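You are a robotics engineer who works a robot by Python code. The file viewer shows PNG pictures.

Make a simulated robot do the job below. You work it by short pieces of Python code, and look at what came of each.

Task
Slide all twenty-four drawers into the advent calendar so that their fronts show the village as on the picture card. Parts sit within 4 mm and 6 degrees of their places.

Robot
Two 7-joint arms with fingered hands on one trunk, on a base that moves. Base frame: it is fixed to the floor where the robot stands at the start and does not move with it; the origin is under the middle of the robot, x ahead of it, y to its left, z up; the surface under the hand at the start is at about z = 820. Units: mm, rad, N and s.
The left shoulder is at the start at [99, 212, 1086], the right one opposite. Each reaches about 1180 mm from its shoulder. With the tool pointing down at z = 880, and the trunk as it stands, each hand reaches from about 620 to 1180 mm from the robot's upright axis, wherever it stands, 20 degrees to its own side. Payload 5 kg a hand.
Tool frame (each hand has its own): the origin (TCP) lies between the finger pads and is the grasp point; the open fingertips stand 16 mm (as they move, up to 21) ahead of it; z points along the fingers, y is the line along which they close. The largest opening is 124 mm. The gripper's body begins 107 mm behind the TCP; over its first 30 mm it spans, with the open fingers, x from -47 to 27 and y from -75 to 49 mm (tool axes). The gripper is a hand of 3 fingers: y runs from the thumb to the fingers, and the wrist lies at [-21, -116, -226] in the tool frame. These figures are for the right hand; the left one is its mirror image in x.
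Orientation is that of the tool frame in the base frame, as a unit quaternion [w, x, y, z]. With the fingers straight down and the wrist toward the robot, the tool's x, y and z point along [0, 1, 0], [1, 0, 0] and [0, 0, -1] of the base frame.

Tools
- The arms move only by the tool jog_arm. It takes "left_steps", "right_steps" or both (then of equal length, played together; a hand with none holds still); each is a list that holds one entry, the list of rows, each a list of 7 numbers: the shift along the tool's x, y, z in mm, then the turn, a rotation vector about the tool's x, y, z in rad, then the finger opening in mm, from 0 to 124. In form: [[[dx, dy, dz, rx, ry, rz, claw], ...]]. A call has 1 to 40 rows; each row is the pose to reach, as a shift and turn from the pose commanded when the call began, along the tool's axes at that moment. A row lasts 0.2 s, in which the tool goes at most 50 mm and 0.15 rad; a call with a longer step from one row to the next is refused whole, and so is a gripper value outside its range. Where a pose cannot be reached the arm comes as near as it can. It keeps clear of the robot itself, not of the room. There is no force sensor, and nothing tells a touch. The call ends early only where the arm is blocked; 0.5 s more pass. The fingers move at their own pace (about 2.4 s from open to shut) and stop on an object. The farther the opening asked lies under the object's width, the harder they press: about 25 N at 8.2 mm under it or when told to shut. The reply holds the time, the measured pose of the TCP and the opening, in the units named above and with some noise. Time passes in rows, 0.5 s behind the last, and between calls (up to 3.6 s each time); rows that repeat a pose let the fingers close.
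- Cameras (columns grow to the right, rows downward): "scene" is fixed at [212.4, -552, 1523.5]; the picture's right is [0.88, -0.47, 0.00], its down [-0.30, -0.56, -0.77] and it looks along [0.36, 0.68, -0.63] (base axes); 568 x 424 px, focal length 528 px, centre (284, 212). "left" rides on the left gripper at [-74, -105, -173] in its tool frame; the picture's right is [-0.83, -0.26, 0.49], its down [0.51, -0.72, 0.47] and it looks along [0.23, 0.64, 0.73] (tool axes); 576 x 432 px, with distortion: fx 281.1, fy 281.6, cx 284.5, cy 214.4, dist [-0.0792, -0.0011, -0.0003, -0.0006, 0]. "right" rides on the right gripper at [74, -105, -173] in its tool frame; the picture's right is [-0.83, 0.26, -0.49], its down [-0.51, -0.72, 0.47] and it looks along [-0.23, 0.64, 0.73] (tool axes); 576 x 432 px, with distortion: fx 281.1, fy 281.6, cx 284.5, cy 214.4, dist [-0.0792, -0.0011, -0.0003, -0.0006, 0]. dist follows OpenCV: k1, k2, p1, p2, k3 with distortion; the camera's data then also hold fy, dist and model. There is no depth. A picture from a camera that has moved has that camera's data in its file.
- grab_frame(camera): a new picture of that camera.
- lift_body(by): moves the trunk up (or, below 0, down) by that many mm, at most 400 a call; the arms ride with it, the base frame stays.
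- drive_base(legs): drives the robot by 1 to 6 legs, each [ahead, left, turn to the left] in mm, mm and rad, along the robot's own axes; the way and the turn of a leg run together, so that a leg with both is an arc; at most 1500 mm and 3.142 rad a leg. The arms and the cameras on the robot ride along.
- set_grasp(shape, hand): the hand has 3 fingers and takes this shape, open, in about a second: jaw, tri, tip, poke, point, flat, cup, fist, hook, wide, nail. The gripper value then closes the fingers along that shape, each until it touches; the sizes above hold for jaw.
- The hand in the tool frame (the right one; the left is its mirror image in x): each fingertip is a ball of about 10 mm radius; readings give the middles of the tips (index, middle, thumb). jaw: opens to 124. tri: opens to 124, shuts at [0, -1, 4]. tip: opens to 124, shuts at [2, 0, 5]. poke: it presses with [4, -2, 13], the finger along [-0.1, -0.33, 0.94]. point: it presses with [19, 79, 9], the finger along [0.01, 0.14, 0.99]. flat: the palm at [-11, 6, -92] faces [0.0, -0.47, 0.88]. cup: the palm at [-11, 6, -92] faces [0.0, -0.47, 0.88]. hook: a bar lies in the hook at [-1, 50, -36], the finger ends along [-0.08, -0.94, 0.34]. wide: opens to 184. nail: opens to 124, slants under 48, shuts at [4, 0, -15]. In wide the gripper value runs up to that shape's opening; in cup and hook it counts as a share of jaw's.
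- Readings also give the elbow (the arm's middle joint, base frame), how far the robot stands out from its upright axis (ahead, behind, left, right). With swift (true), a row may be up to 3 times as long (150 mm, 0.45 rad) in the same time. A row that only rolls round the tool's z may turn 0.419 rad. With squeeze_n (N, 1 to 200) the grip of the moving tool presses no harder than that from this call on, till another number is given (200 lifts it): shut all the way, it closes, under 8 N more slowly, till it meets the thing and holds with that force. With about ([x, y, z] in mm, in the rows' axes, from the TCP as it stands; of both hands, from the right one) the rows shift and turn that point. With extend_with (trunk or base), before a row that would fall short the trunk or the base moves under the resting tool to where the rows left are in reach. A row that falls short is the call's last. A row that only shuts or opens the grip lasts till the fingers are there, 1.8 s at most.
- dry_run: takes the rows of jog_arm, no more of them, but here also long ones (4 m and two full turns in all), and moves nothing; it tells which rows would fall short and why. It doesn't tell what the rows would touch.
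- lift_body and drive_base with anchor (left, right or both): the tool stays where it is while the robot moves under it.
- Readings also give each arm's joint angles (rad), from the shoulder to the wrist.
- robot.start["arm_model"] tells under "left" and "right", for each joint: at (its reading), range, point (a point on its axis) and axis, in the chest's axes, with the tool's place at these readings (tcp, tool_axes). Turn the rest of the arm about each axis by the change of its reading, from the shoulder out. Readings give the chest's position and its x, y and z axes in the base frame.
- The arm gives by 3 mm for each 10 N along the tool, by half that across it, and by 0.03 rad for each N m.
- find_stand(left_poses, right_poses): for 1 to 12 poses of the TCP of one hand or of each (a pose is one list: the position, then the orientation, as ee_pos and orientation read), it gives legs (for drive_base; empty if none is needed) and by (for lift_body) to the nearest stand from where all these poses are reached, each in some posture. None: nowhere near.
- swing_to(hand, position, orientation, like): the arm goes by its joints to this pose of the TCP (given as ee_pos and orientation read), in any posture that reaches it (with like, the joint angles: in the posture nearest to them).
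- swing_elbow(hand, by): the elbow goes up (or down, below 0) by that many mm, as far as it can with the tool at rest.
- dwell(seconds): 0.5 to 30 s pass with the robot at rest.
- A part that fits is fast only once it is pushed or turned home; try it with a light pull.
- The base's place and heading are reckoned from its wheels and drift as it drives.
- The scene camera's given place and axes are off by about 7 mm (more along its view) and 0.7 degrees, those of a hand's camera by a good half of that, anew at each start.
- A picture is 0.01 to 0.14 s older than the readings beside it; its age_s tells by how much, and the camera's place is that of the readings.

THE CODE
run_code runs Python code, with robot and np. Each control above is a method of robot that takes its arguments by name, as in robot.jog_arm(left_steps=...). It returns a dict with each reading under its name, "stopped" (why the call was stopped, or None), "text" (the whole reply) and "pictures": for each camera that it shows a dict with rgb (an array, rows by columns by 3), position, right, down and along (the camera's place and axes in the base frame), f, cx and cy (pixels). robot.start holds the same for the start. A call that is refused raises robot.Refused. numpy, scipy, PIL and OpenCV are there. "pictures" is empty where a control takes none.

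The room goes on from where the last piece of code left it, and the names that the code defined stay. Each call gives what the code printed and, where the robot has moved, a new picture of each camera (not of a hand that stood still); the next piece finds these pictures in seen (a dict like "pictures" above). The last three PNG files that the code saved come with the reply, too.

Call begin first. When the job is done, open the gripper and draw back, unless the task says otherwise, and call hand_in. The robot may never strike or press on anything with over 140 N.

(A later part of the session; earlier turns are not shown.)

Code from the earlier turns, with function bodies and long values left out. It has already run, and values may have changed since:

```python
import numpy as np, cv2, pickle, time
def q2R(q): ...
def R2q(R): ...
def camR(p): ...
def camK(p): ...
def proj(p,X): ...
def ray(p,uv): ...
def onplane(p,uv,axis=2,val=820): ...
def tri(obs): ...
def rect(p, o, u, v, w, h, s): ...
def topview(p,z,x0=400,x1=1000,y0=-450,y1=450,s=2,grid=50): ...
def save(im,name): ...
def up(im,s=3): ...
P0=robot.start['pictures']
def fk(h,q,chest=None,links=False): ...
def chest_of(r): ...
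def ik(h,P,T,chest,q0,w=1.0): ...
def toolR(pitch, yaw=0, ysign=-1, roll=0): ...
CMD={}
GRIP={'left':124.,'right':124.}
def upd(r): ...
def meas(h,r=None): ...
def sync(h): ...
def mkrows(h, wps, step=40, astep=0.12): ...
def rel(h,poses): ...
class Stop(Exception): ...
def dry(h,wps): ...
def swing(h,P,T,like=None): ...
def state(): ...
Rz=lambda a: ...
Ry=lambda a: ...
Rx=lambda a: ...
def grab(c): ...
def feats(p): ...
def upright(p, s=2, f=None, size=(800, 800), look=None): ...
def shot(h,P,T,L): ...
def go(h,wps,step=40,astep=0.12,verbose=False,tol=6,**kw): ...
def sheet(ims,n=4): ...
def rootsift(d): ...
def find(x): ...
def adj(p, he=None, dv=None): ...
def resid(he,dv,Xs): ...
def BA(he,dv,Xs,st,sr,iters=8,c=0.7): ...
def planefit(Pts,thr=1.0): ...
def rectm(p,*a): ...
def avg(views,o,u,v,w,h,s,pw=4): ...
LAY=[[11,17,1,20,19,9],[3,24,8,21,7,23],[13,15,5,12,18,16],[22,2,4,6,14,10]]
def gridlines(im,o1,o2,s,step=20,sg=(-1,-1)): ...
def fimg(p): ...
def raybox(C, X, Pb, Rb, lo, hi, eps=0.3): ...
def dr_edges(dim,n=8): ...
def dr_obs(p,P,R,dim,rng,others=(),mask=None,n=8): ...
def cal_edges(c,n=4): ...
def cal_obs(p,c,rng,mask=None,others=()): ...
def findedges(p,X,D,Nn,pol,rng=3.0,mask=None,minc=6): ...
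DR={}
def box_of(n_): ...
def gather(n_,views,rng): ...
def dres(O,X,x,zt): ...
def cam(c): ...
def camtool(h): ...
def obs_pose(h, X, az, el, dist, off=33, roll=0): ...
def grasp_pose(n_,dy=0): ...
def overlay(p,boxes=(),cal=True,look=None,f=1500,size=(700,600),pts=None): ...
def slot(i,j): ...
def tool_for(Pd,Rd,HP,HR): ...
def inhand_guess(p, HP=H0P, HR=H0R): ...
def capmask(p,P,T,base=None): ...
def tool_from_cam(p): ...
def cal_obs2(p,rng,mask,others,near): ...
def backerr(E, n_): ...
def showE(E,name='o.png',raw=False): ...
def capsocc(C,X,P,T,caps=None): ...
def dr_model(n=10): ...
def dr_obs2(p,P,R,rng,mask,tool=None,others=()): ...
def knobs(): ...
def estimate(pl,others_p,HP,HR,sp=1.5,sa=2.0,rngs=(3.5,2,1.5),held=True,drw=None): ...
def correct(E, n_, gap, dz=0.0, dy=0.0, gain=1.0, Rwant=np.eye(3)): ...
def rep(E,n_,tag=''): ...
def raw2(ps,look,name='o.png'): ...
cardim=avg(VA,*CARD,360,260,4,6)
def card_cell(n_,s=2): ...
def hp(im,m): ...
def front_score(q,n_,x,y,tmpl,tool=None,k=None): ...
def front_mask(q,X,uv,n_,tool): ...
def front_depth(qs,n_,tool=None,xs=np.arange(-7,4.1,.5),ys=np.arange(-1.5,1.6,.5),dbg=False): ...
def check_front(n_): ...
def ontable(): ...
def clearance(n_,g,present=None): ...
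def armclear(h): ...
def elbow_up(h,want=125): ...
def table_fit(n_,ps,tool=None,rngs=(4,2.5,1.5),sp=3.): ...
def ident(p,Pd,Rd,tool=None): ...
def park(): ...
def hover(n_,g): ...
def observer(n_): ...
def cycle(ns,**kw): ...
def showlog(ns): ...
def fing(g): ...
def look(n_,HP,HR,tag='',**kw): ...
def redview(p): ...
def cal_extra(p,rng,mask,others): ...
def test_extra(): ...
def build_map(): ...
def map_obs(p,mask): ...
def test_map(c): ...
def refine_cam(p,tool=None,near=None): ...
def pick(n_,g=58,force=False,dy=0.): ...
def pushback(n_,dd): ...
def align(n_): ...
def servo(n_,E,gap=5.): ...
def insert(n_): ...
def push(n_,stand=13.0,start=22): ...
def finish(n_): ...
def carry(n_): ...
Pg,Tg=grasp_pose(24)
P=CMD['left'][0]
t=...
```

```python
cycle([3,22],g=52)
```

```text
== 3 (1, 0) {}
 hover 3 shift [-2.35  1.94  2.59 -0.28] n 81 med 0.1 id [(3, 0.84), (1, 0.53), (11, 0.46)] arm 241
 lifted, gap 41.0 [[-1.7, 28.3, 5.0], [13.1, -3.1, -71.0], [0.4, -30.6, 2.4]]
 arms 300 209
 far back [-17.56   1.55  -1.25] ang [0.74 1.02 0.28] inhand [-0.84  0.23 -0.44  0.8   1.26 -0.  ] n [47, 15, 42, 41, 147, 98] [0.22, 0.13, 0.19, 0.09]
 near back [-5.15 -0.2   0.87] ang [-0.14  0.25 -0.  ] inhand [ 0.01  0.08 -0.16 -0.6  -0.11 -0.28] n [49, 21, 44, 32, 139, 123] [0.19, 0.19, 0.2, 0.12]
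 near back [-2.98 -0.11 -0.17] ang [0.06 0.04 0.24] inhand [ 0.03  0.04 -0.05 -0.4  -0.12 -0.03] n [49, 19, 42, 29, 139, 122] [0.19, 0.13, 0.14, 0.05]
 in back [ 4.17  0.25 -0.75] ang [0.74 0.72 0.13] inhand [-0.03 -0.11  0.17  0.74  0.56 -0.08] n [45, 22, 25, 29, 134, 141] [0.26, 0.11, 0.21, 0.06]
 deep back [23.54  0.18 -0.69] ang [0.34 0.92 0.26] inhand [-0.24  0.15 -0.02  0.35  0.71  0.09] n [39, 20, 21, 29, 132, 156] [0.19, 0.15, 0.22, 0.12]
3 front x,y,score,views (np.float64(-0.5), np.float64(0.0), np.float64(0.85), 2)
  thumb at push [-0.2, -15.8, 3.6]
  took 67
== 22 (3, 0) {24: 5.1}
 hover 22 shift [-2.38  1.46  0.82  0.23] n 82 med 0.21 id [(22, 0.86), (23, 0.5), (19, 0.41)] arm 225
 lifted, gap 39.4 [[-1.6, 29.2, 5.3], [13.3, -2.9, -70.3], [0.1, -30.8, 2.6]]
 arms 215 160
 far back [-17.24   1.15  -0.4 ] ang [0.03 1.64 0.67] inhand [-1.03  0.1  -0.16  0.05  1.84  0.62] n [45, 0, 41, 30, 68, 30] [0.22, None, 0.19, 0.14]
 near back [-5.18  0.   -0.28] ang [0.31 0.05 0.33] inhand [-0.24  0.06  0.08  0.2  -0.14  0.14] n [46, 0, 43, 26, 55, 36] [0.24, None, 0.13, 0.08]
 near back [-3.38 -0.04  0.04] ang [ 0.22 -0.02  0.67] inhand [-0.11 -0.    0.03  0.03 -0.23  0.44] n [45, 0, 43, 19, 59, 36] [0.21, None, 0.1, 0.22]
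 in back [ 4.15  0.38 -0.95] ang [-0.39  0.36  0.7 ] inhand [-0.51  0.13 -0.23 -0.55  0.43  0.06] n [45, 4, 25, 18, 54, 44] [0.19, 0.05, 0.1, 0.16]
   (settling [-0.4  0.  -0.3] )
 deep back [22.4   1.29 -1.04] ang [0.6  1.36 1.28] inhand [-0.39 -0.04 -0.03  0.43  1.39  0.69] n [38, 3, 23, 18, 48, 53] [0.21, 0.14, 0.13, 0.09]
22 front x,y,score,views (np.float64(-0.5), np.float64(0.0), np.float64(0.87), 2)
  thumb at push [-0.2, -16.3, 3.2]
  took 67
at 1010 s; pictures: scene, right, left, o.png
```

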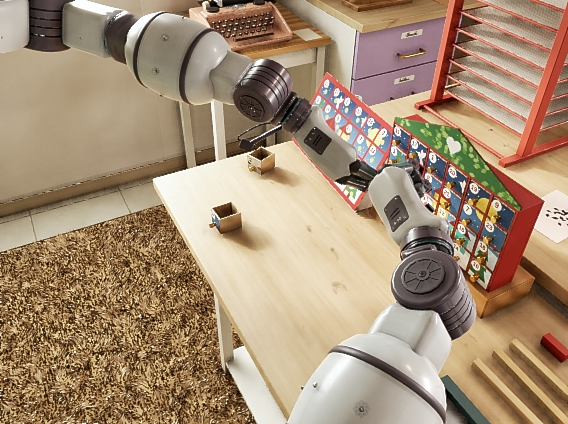

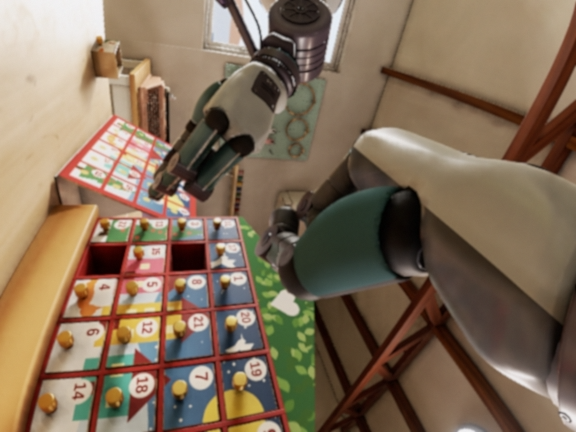

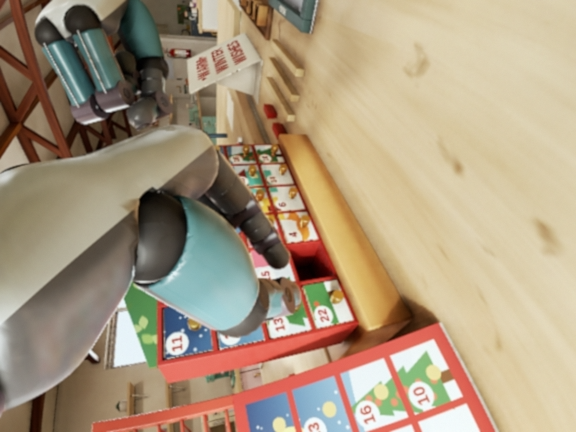

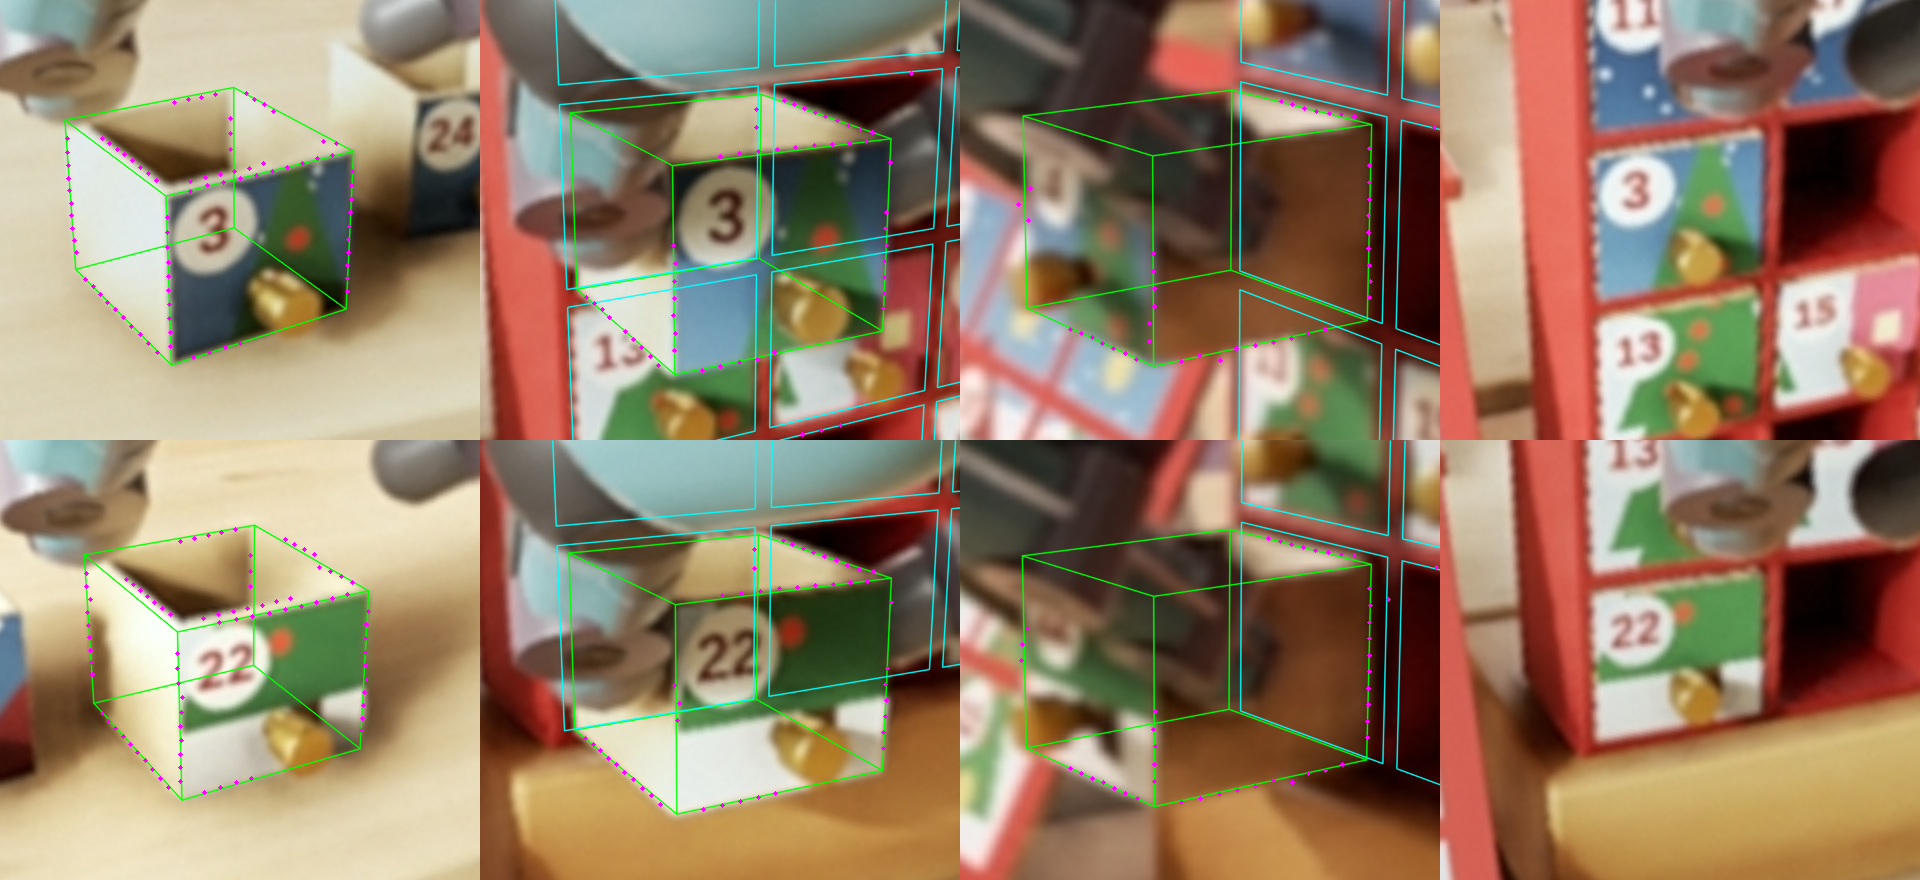

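```python
cycle([24,2],g=56)
```

```text
== 24 (1, 1) {}
 hover 24 shift [-0.02 -0.64 -0.05  0.68] n 84 med 0.25 id [(24, 0.88), (23, 0.65), (11, 0.56)] arm 218
 lifted, gap 41.3 [[-1.0, 29.0, 5.1], [12.2, -3.2, -70.9], [0.1, -30.6, 3.3]]
 arms 301 221
 far back [-17.1    1.6   -0.08] ang [1.51 1.45 1.37] inhand [-1.25 -0.09  0.97  1.4   1.56  1.02] n [47, 9, 40, 19, 99, 92] [0.21, 0.5, 0.19, 0.13]
 near back [-5.19 -0.04  0.64] ang [ 0.42 -0.29  0.13] inhand [ 0.19 -0.17  0.06  0.34 -0.08  0.19] n [47, 9, 42, 10, 93, 108] [0.14, 0.08, 0.22, 0.18]
 near back [-2.65  0.36  0.08] ang [-0.37 -0.18  0.95] inhand [-0.11 -0.17 -0.17 -0.44 -0.    1.  ] n [46, 9, 43, 9, 85, 107] [0.2, 0.51, 0.18, 0.19]
 in back [ 3.05  0.32 -0.27] ang [0.03 0.24 0.87] inhand [ 0.2  -0.19 -0.14  0.33  0.56 -0.08] n [46, 9, 25, 9, 90, 114] [0.19, 0.22, 0.23, 0.27]
 deep back [22.7  -1.   -0.68] ang [-1.28  0.93 -0.03] inhand [ 0.48  0.19 -0.44 -0.9   1.11 -0.98] n [36, 10, 19, 9, 71, 139] [0.23, 1.36, 0.3, 0.14]
24 front x,y,score,views (np.float64(-0.5), np.float64(-0.5), np.float64(0.88), 2)
  thumb at push [0.3, -15.1, 4.6]
  took 70
== 2 (3, 1) {}
 hover 2 shift [-0.77  1.   -0.34  0.38] n 81 med 0.17 id [(2, 0.79), (1, 0.39), (8, 0.33)] arm 193
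 lifted, gap 41.0 [[-1.1, 30.0, 5.4], [13.3, -3.8, -70.6], [-0.5, -29.3, 3.1]]
 arms 214 171
 far back [-16.66   0.46  -0.38] ang [0.46 1.3  1.82] inhand [ 0.5  -1.39 -0.1   0.35  1.39  1.38] n [43, 0, 44, 9, 55, 21] [0.33, None, 0.24, 0.29]
 near back [-4.38 -0.27  0.73] ang [-0.42 -0.    0.14] inhand [-0.15  0.17  0.1  -0.31  0.03 -0.04] n [43, 0, 44, 0, 47, 27] [0.24, None, 0.19, None]
 near back [-3.01  0.53 -0.35] ang [-0.25 -0.05  0.28] inhand [-0.15  0.1   0.1  -0.15  0.12  0.12] n [42, 0, 43, 0, 42, 28] [0.22, None, 0.17, None]
 near back [-1.87  0.38 -0.66] ang [-0.27 -0.08  0.36] inhand [-0.26  0.16  0.15 -0.14 -0.05  0.21] n [44, 0, 40, 0, 44, 32] [0.23, None, 0.13, None]
 near back [-1.64  0.51  0.13] ang [-0.48 -0.05  0.27] inhand [-0.11  0.12  0.09 -0.35 -0.03  0.12] n [42, 0, 42, 0, 46, 34] [0.28, None, 0.12, None]
 near back [-3.65 -0.94  0.33] ang [-0.36 -0.12  0.13] inhand [-0.61  0.52  0.34 -0.25 -0.05 -0.06] n [42, 0, 44, 0, 50, 33] [0.25, None, 0.21, None]
 near back [-1.89  0.02  0.27] ang [-0.28 -0.09  0.28] inhand [-0.57  0.35  0.28 -0.14 -0.06  0.14] n [42, 0, 43, 0, 45, 37] [0.25, None, 0.12, None]
 in back [ 3.86 -0.33 -0.31] ang [-0.67  0.43 -0.02] inhand [ 0.57 -0.19 -0.11 -0.44  0.61 -0.32] n [38, 0, 24, 0, 45, 36] [0.29, None, 0.12, None]
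 deep back [23.93 -0.62 -1.11] ang [-1.48  0.39 -0.16] inhand [ 1.04 -0.2  -0.54 -1.27  0.53 -0.46] n [36, 3, 18, 0, 32, 35] [0.24, 0.12, 0.12, None]
2 front x,y,score,views (np.float64(0.0), np.float64(0.0), np.float64(0.84), 2)
  thumb at push [0.8, -14.6, 3.2]
  took 84
at 1088 s; pictures: scene, right, left, o.png
```

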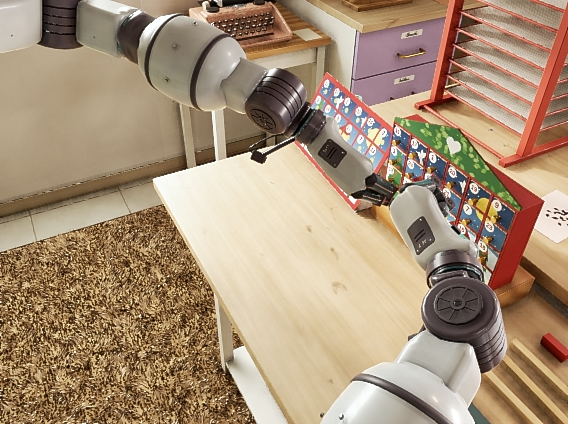

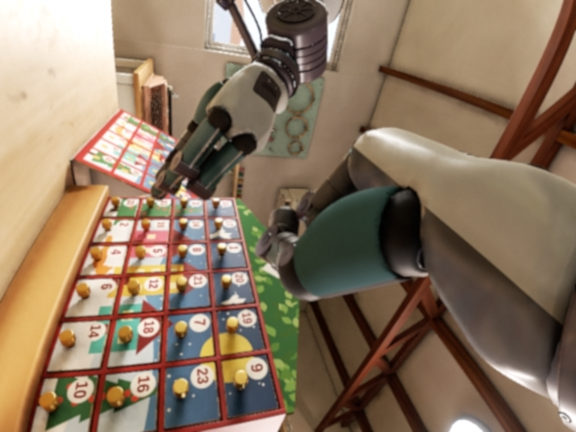

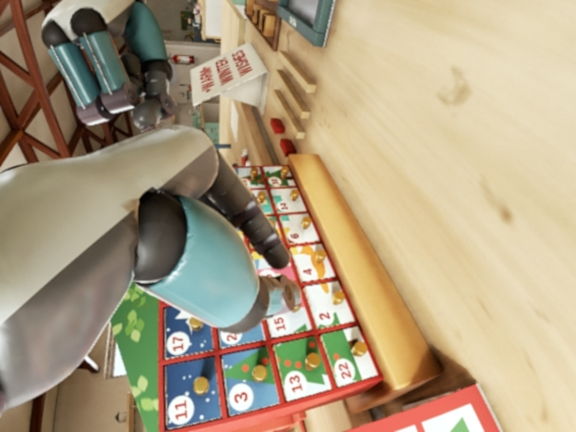

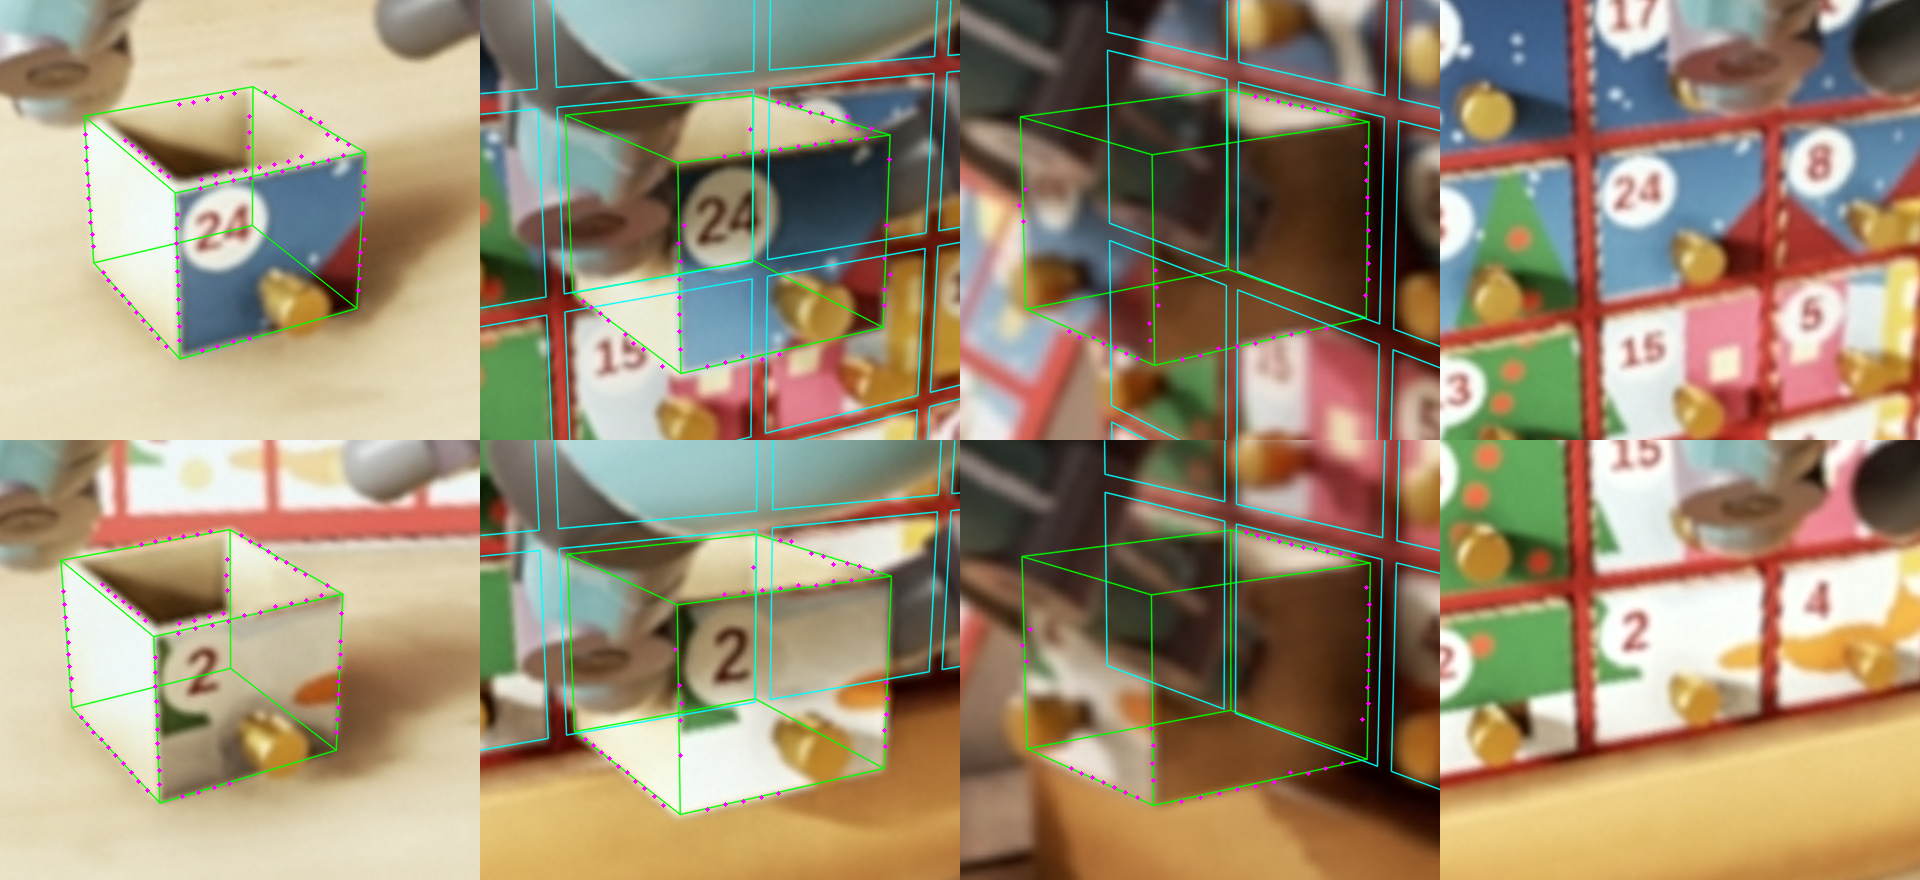

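```python
park()
go('left',[(CMD['left'][0]+[-70,0,40],None,None,20)])
FV=[]
for P,T in (([670,110,1085],toolR(50,20,-1)),([680,0,1085],toolR(52,35,-1)),([690,-20,1080],toolR(45,0,-1))):
    t=dry('left',[(np.array(P),T,None)])['text']
    if not t.startswith('every'): print(t); continue
    go('left',[(np.array(P),T,None)]); upd(robot.dwell(seconds=0.8)); FV.append(refine_cam(cam('left')))
go('left',[([520,380,1120],toolR(50,0,-1),None)])
for az,el in ((40,18),(10,20)):
    P,T=obs_pose('right',[796,-47,959],az,el,350,off=30); print(P)
    t=dry('right',[(np.array(P),T,None)])['text']
    if not t.startswith('every') or P[0]>725: print(t); continue
    go('right',[(P+[-50,0,0],T,None),(np.array(P),T,None)]); upd(robot.dwell(seconds=0.8)); FV.append(refine_cam(cam('right')))
park()
for row in LAY: print([(k,)+tuple(float(v) for v in front_depth(FV,k,None,np.arange(-5,3.1,.5),np.arange(-1,1.1,.5))) for k in row])
F=avg(FV,[795.6,115,1060],[0,-1,0],[0,0,-1],324,200,4,4)
save(np.vstack([F,cardim[120:920,10:1306]]),'final.png')
```

```text
[ 726.24 -161.02 1113.72]
every row is in reach
right fingertips at the last pose, as now bent (base frame): [[659.0, -176.0, 1128.0], [668.0, -186.0, 1146.0], [696.0, -138.0, 1108.0]]
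[ 683.97 -109.91 1118.04]
[(11, -0.5, -0.5, 0.67, 4.0), (17, -1.0, 0.0, 0.59, 4.0), (1, -0.5, 0.0, 0.69, 4.0), (20, -1.0, 0.5, 0.73, 4.0), (19, 0.0, -0.5, 0.71, 4.0), (9, -1.0, 0.0, 0.78, 4.0)]
[(3, -0.5, 0.0, 0.88, 4.0), (24, 0.0, -0.5, 0.91, 4.0), (8, 0.0, -1.0, 0.9, 4.0), (21, -0.5, 0.0, 0.89, 4.0), (7, -0.5, 0.0, 0.9, 4.0), (23, 0.0, 0.0, 0.85, 4.0)]
[(13, -0.5, 0.0, 0.88, 4.0), (15, 0.0, -1.0, 0.84, 4.0), (5, 0.0, -0.5, 0.88, 4.0), (12, 0.0, 0.0, 0.88, 4.0), (18, 0.0, 0.0, 0.91, 4.0), (16, 0.0, 0.0, 0.83, 4.0)]
[(22, -0.5, 0.0, 0.89, 4.0), (2, 0.0, 0.0, 0.89, 4.0), (4, 0.0, -0.5, 0.87, 4.0), (6, 0.0, -0.5, 0.86, 4.0), (14, 0.0, 0.0, 0.83, 4.0), (10, -0.5, 0.0, 0.82, 4.0)]
at 1111 s; pictures: scene, right, left, final.png
```

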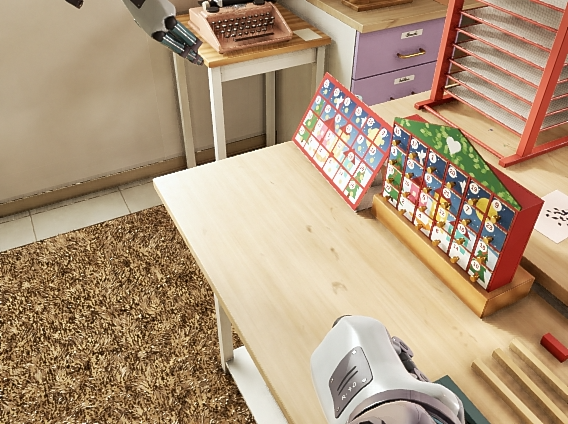

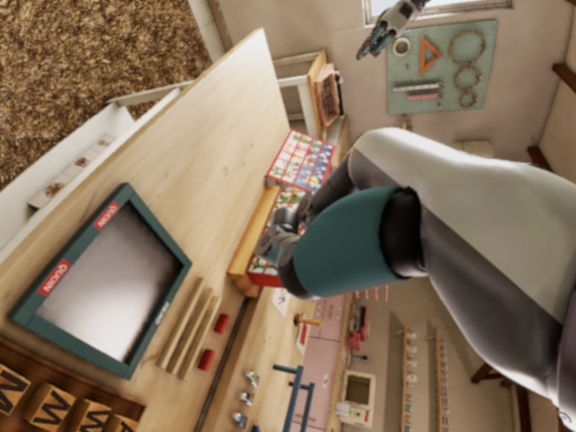

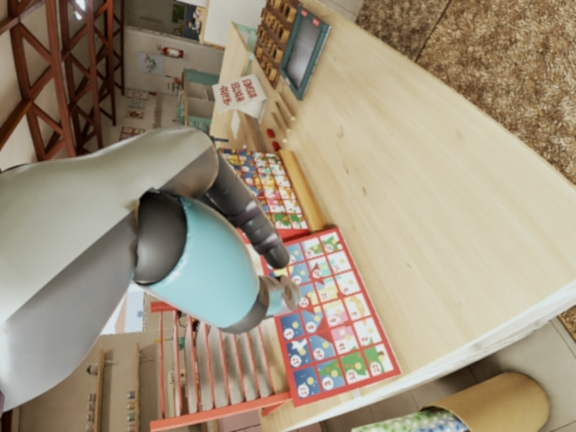

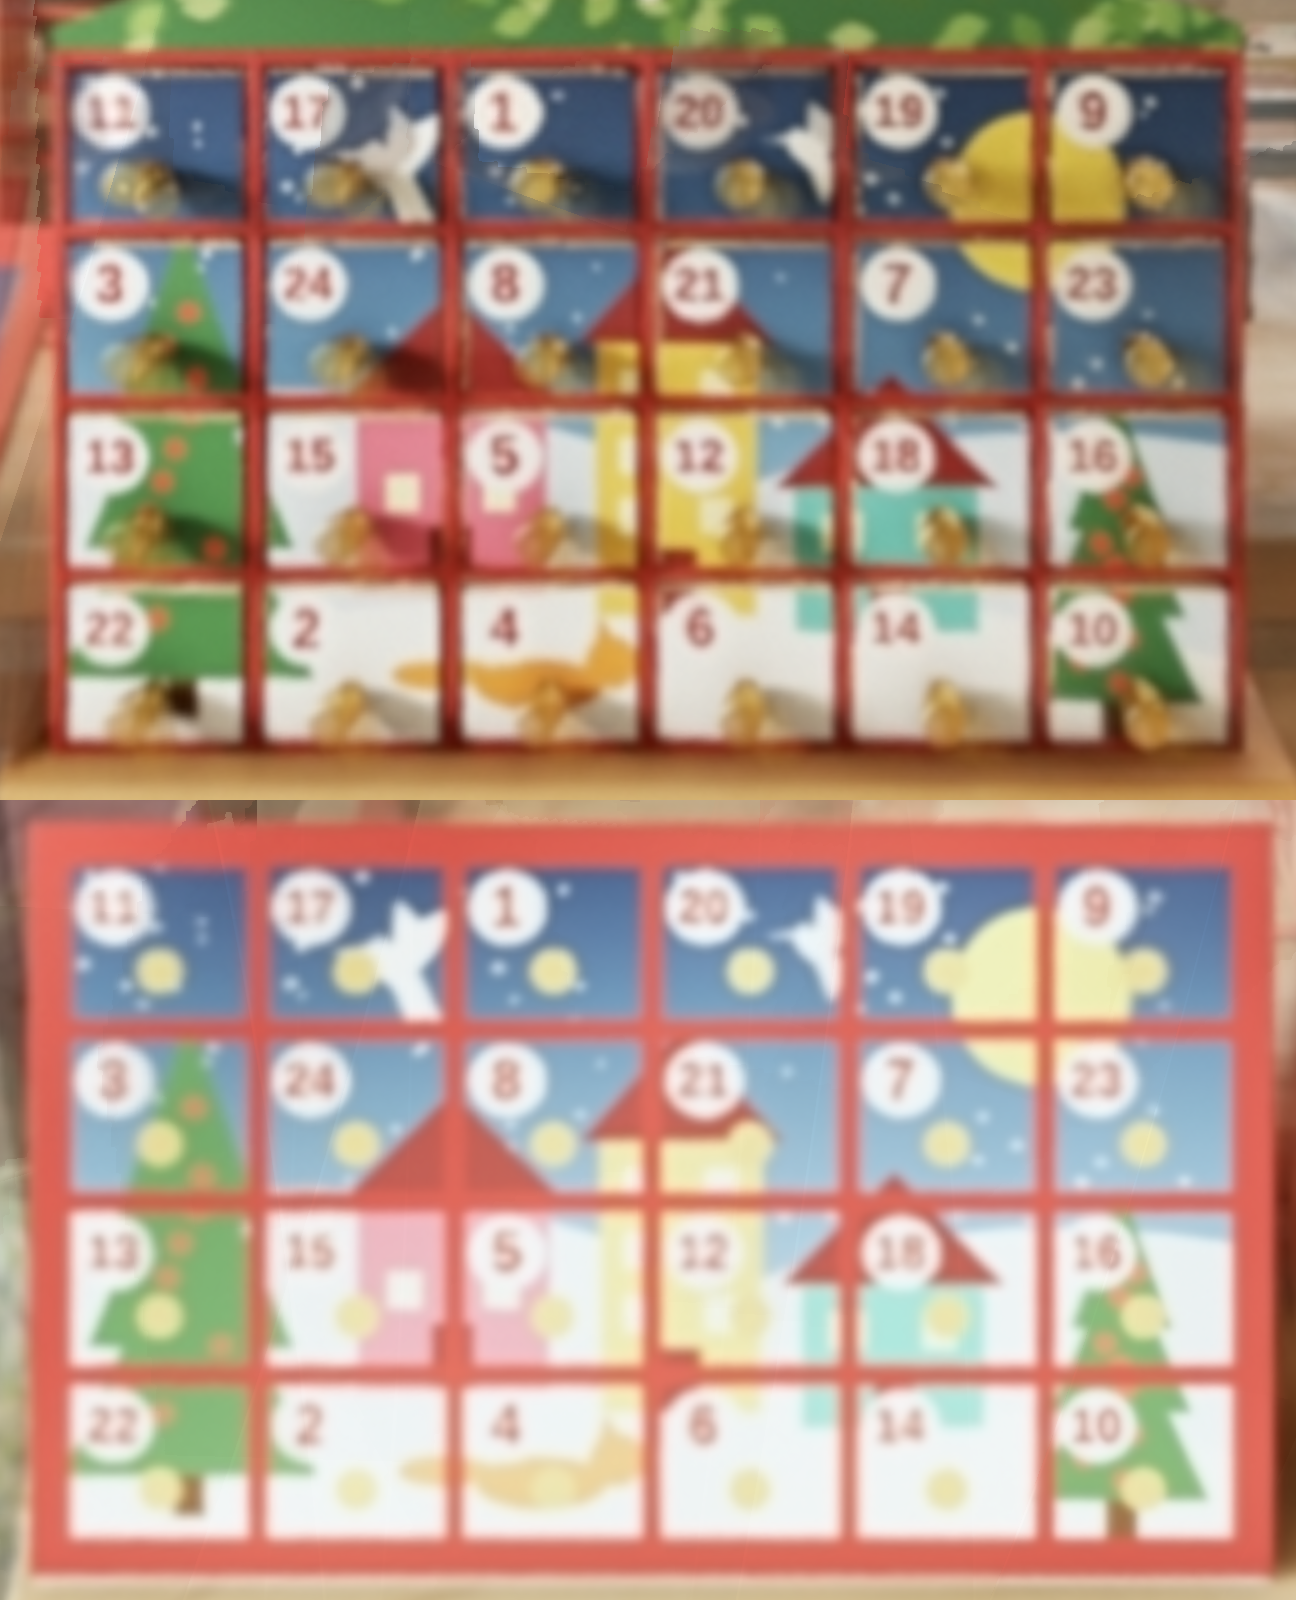

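```python
r=upd(robot.set_grasp(shape='jaw',hand='left')); r=upd(robot.set_grasp(shape='jaw',hand='right'))
GRIP['left']=GRIP['right']=124.
go('left',[(None,None,124)]); r=go('right',[(None,None,124)]); r=upd(robot.dwell(seconds=2))
print(r['left_ee_pos'],r['left_finger_gap'],r['right_ee_pos'],r['right_finger_gap'])
s=grab('scene'); save(up(np.hstack([P0['scene']['rgb'],s['rgb']]),1.7),'end.png')
```

```text
[518.9, 381.6, 1121.0] 117.1 [428.6, -402.4, 1131.8] 117.2
at 1116 s; pictures: scene, right, left, end.png
```

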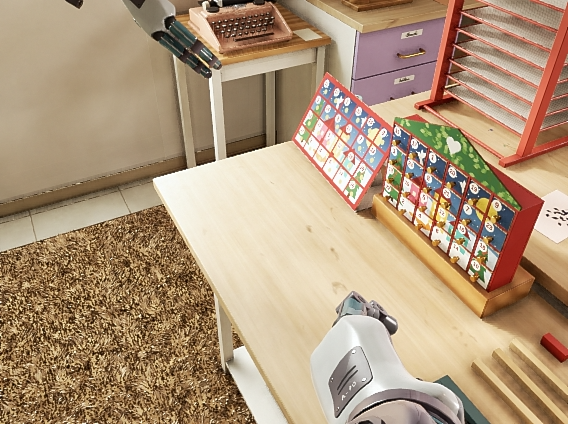

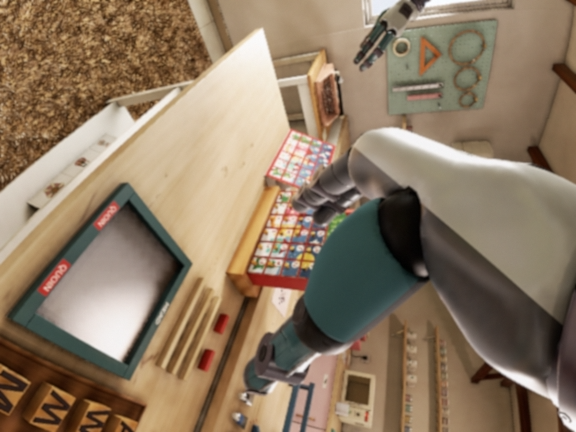

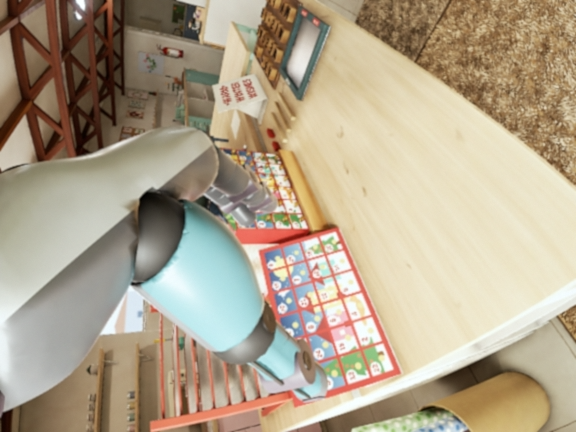

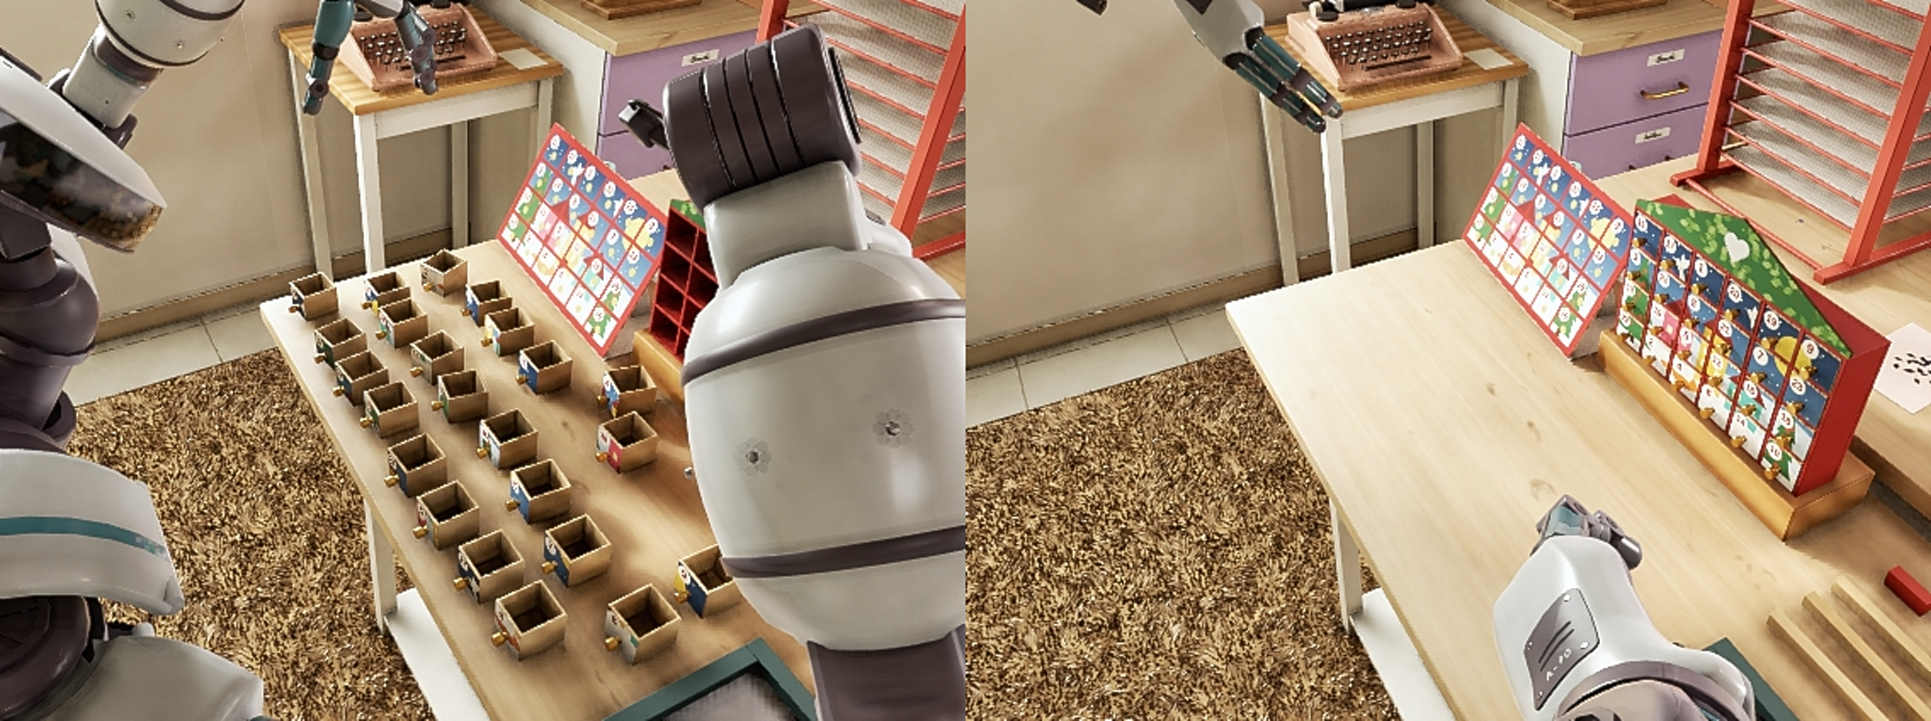

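Request:
hand_in()

```text
Handed in.
```

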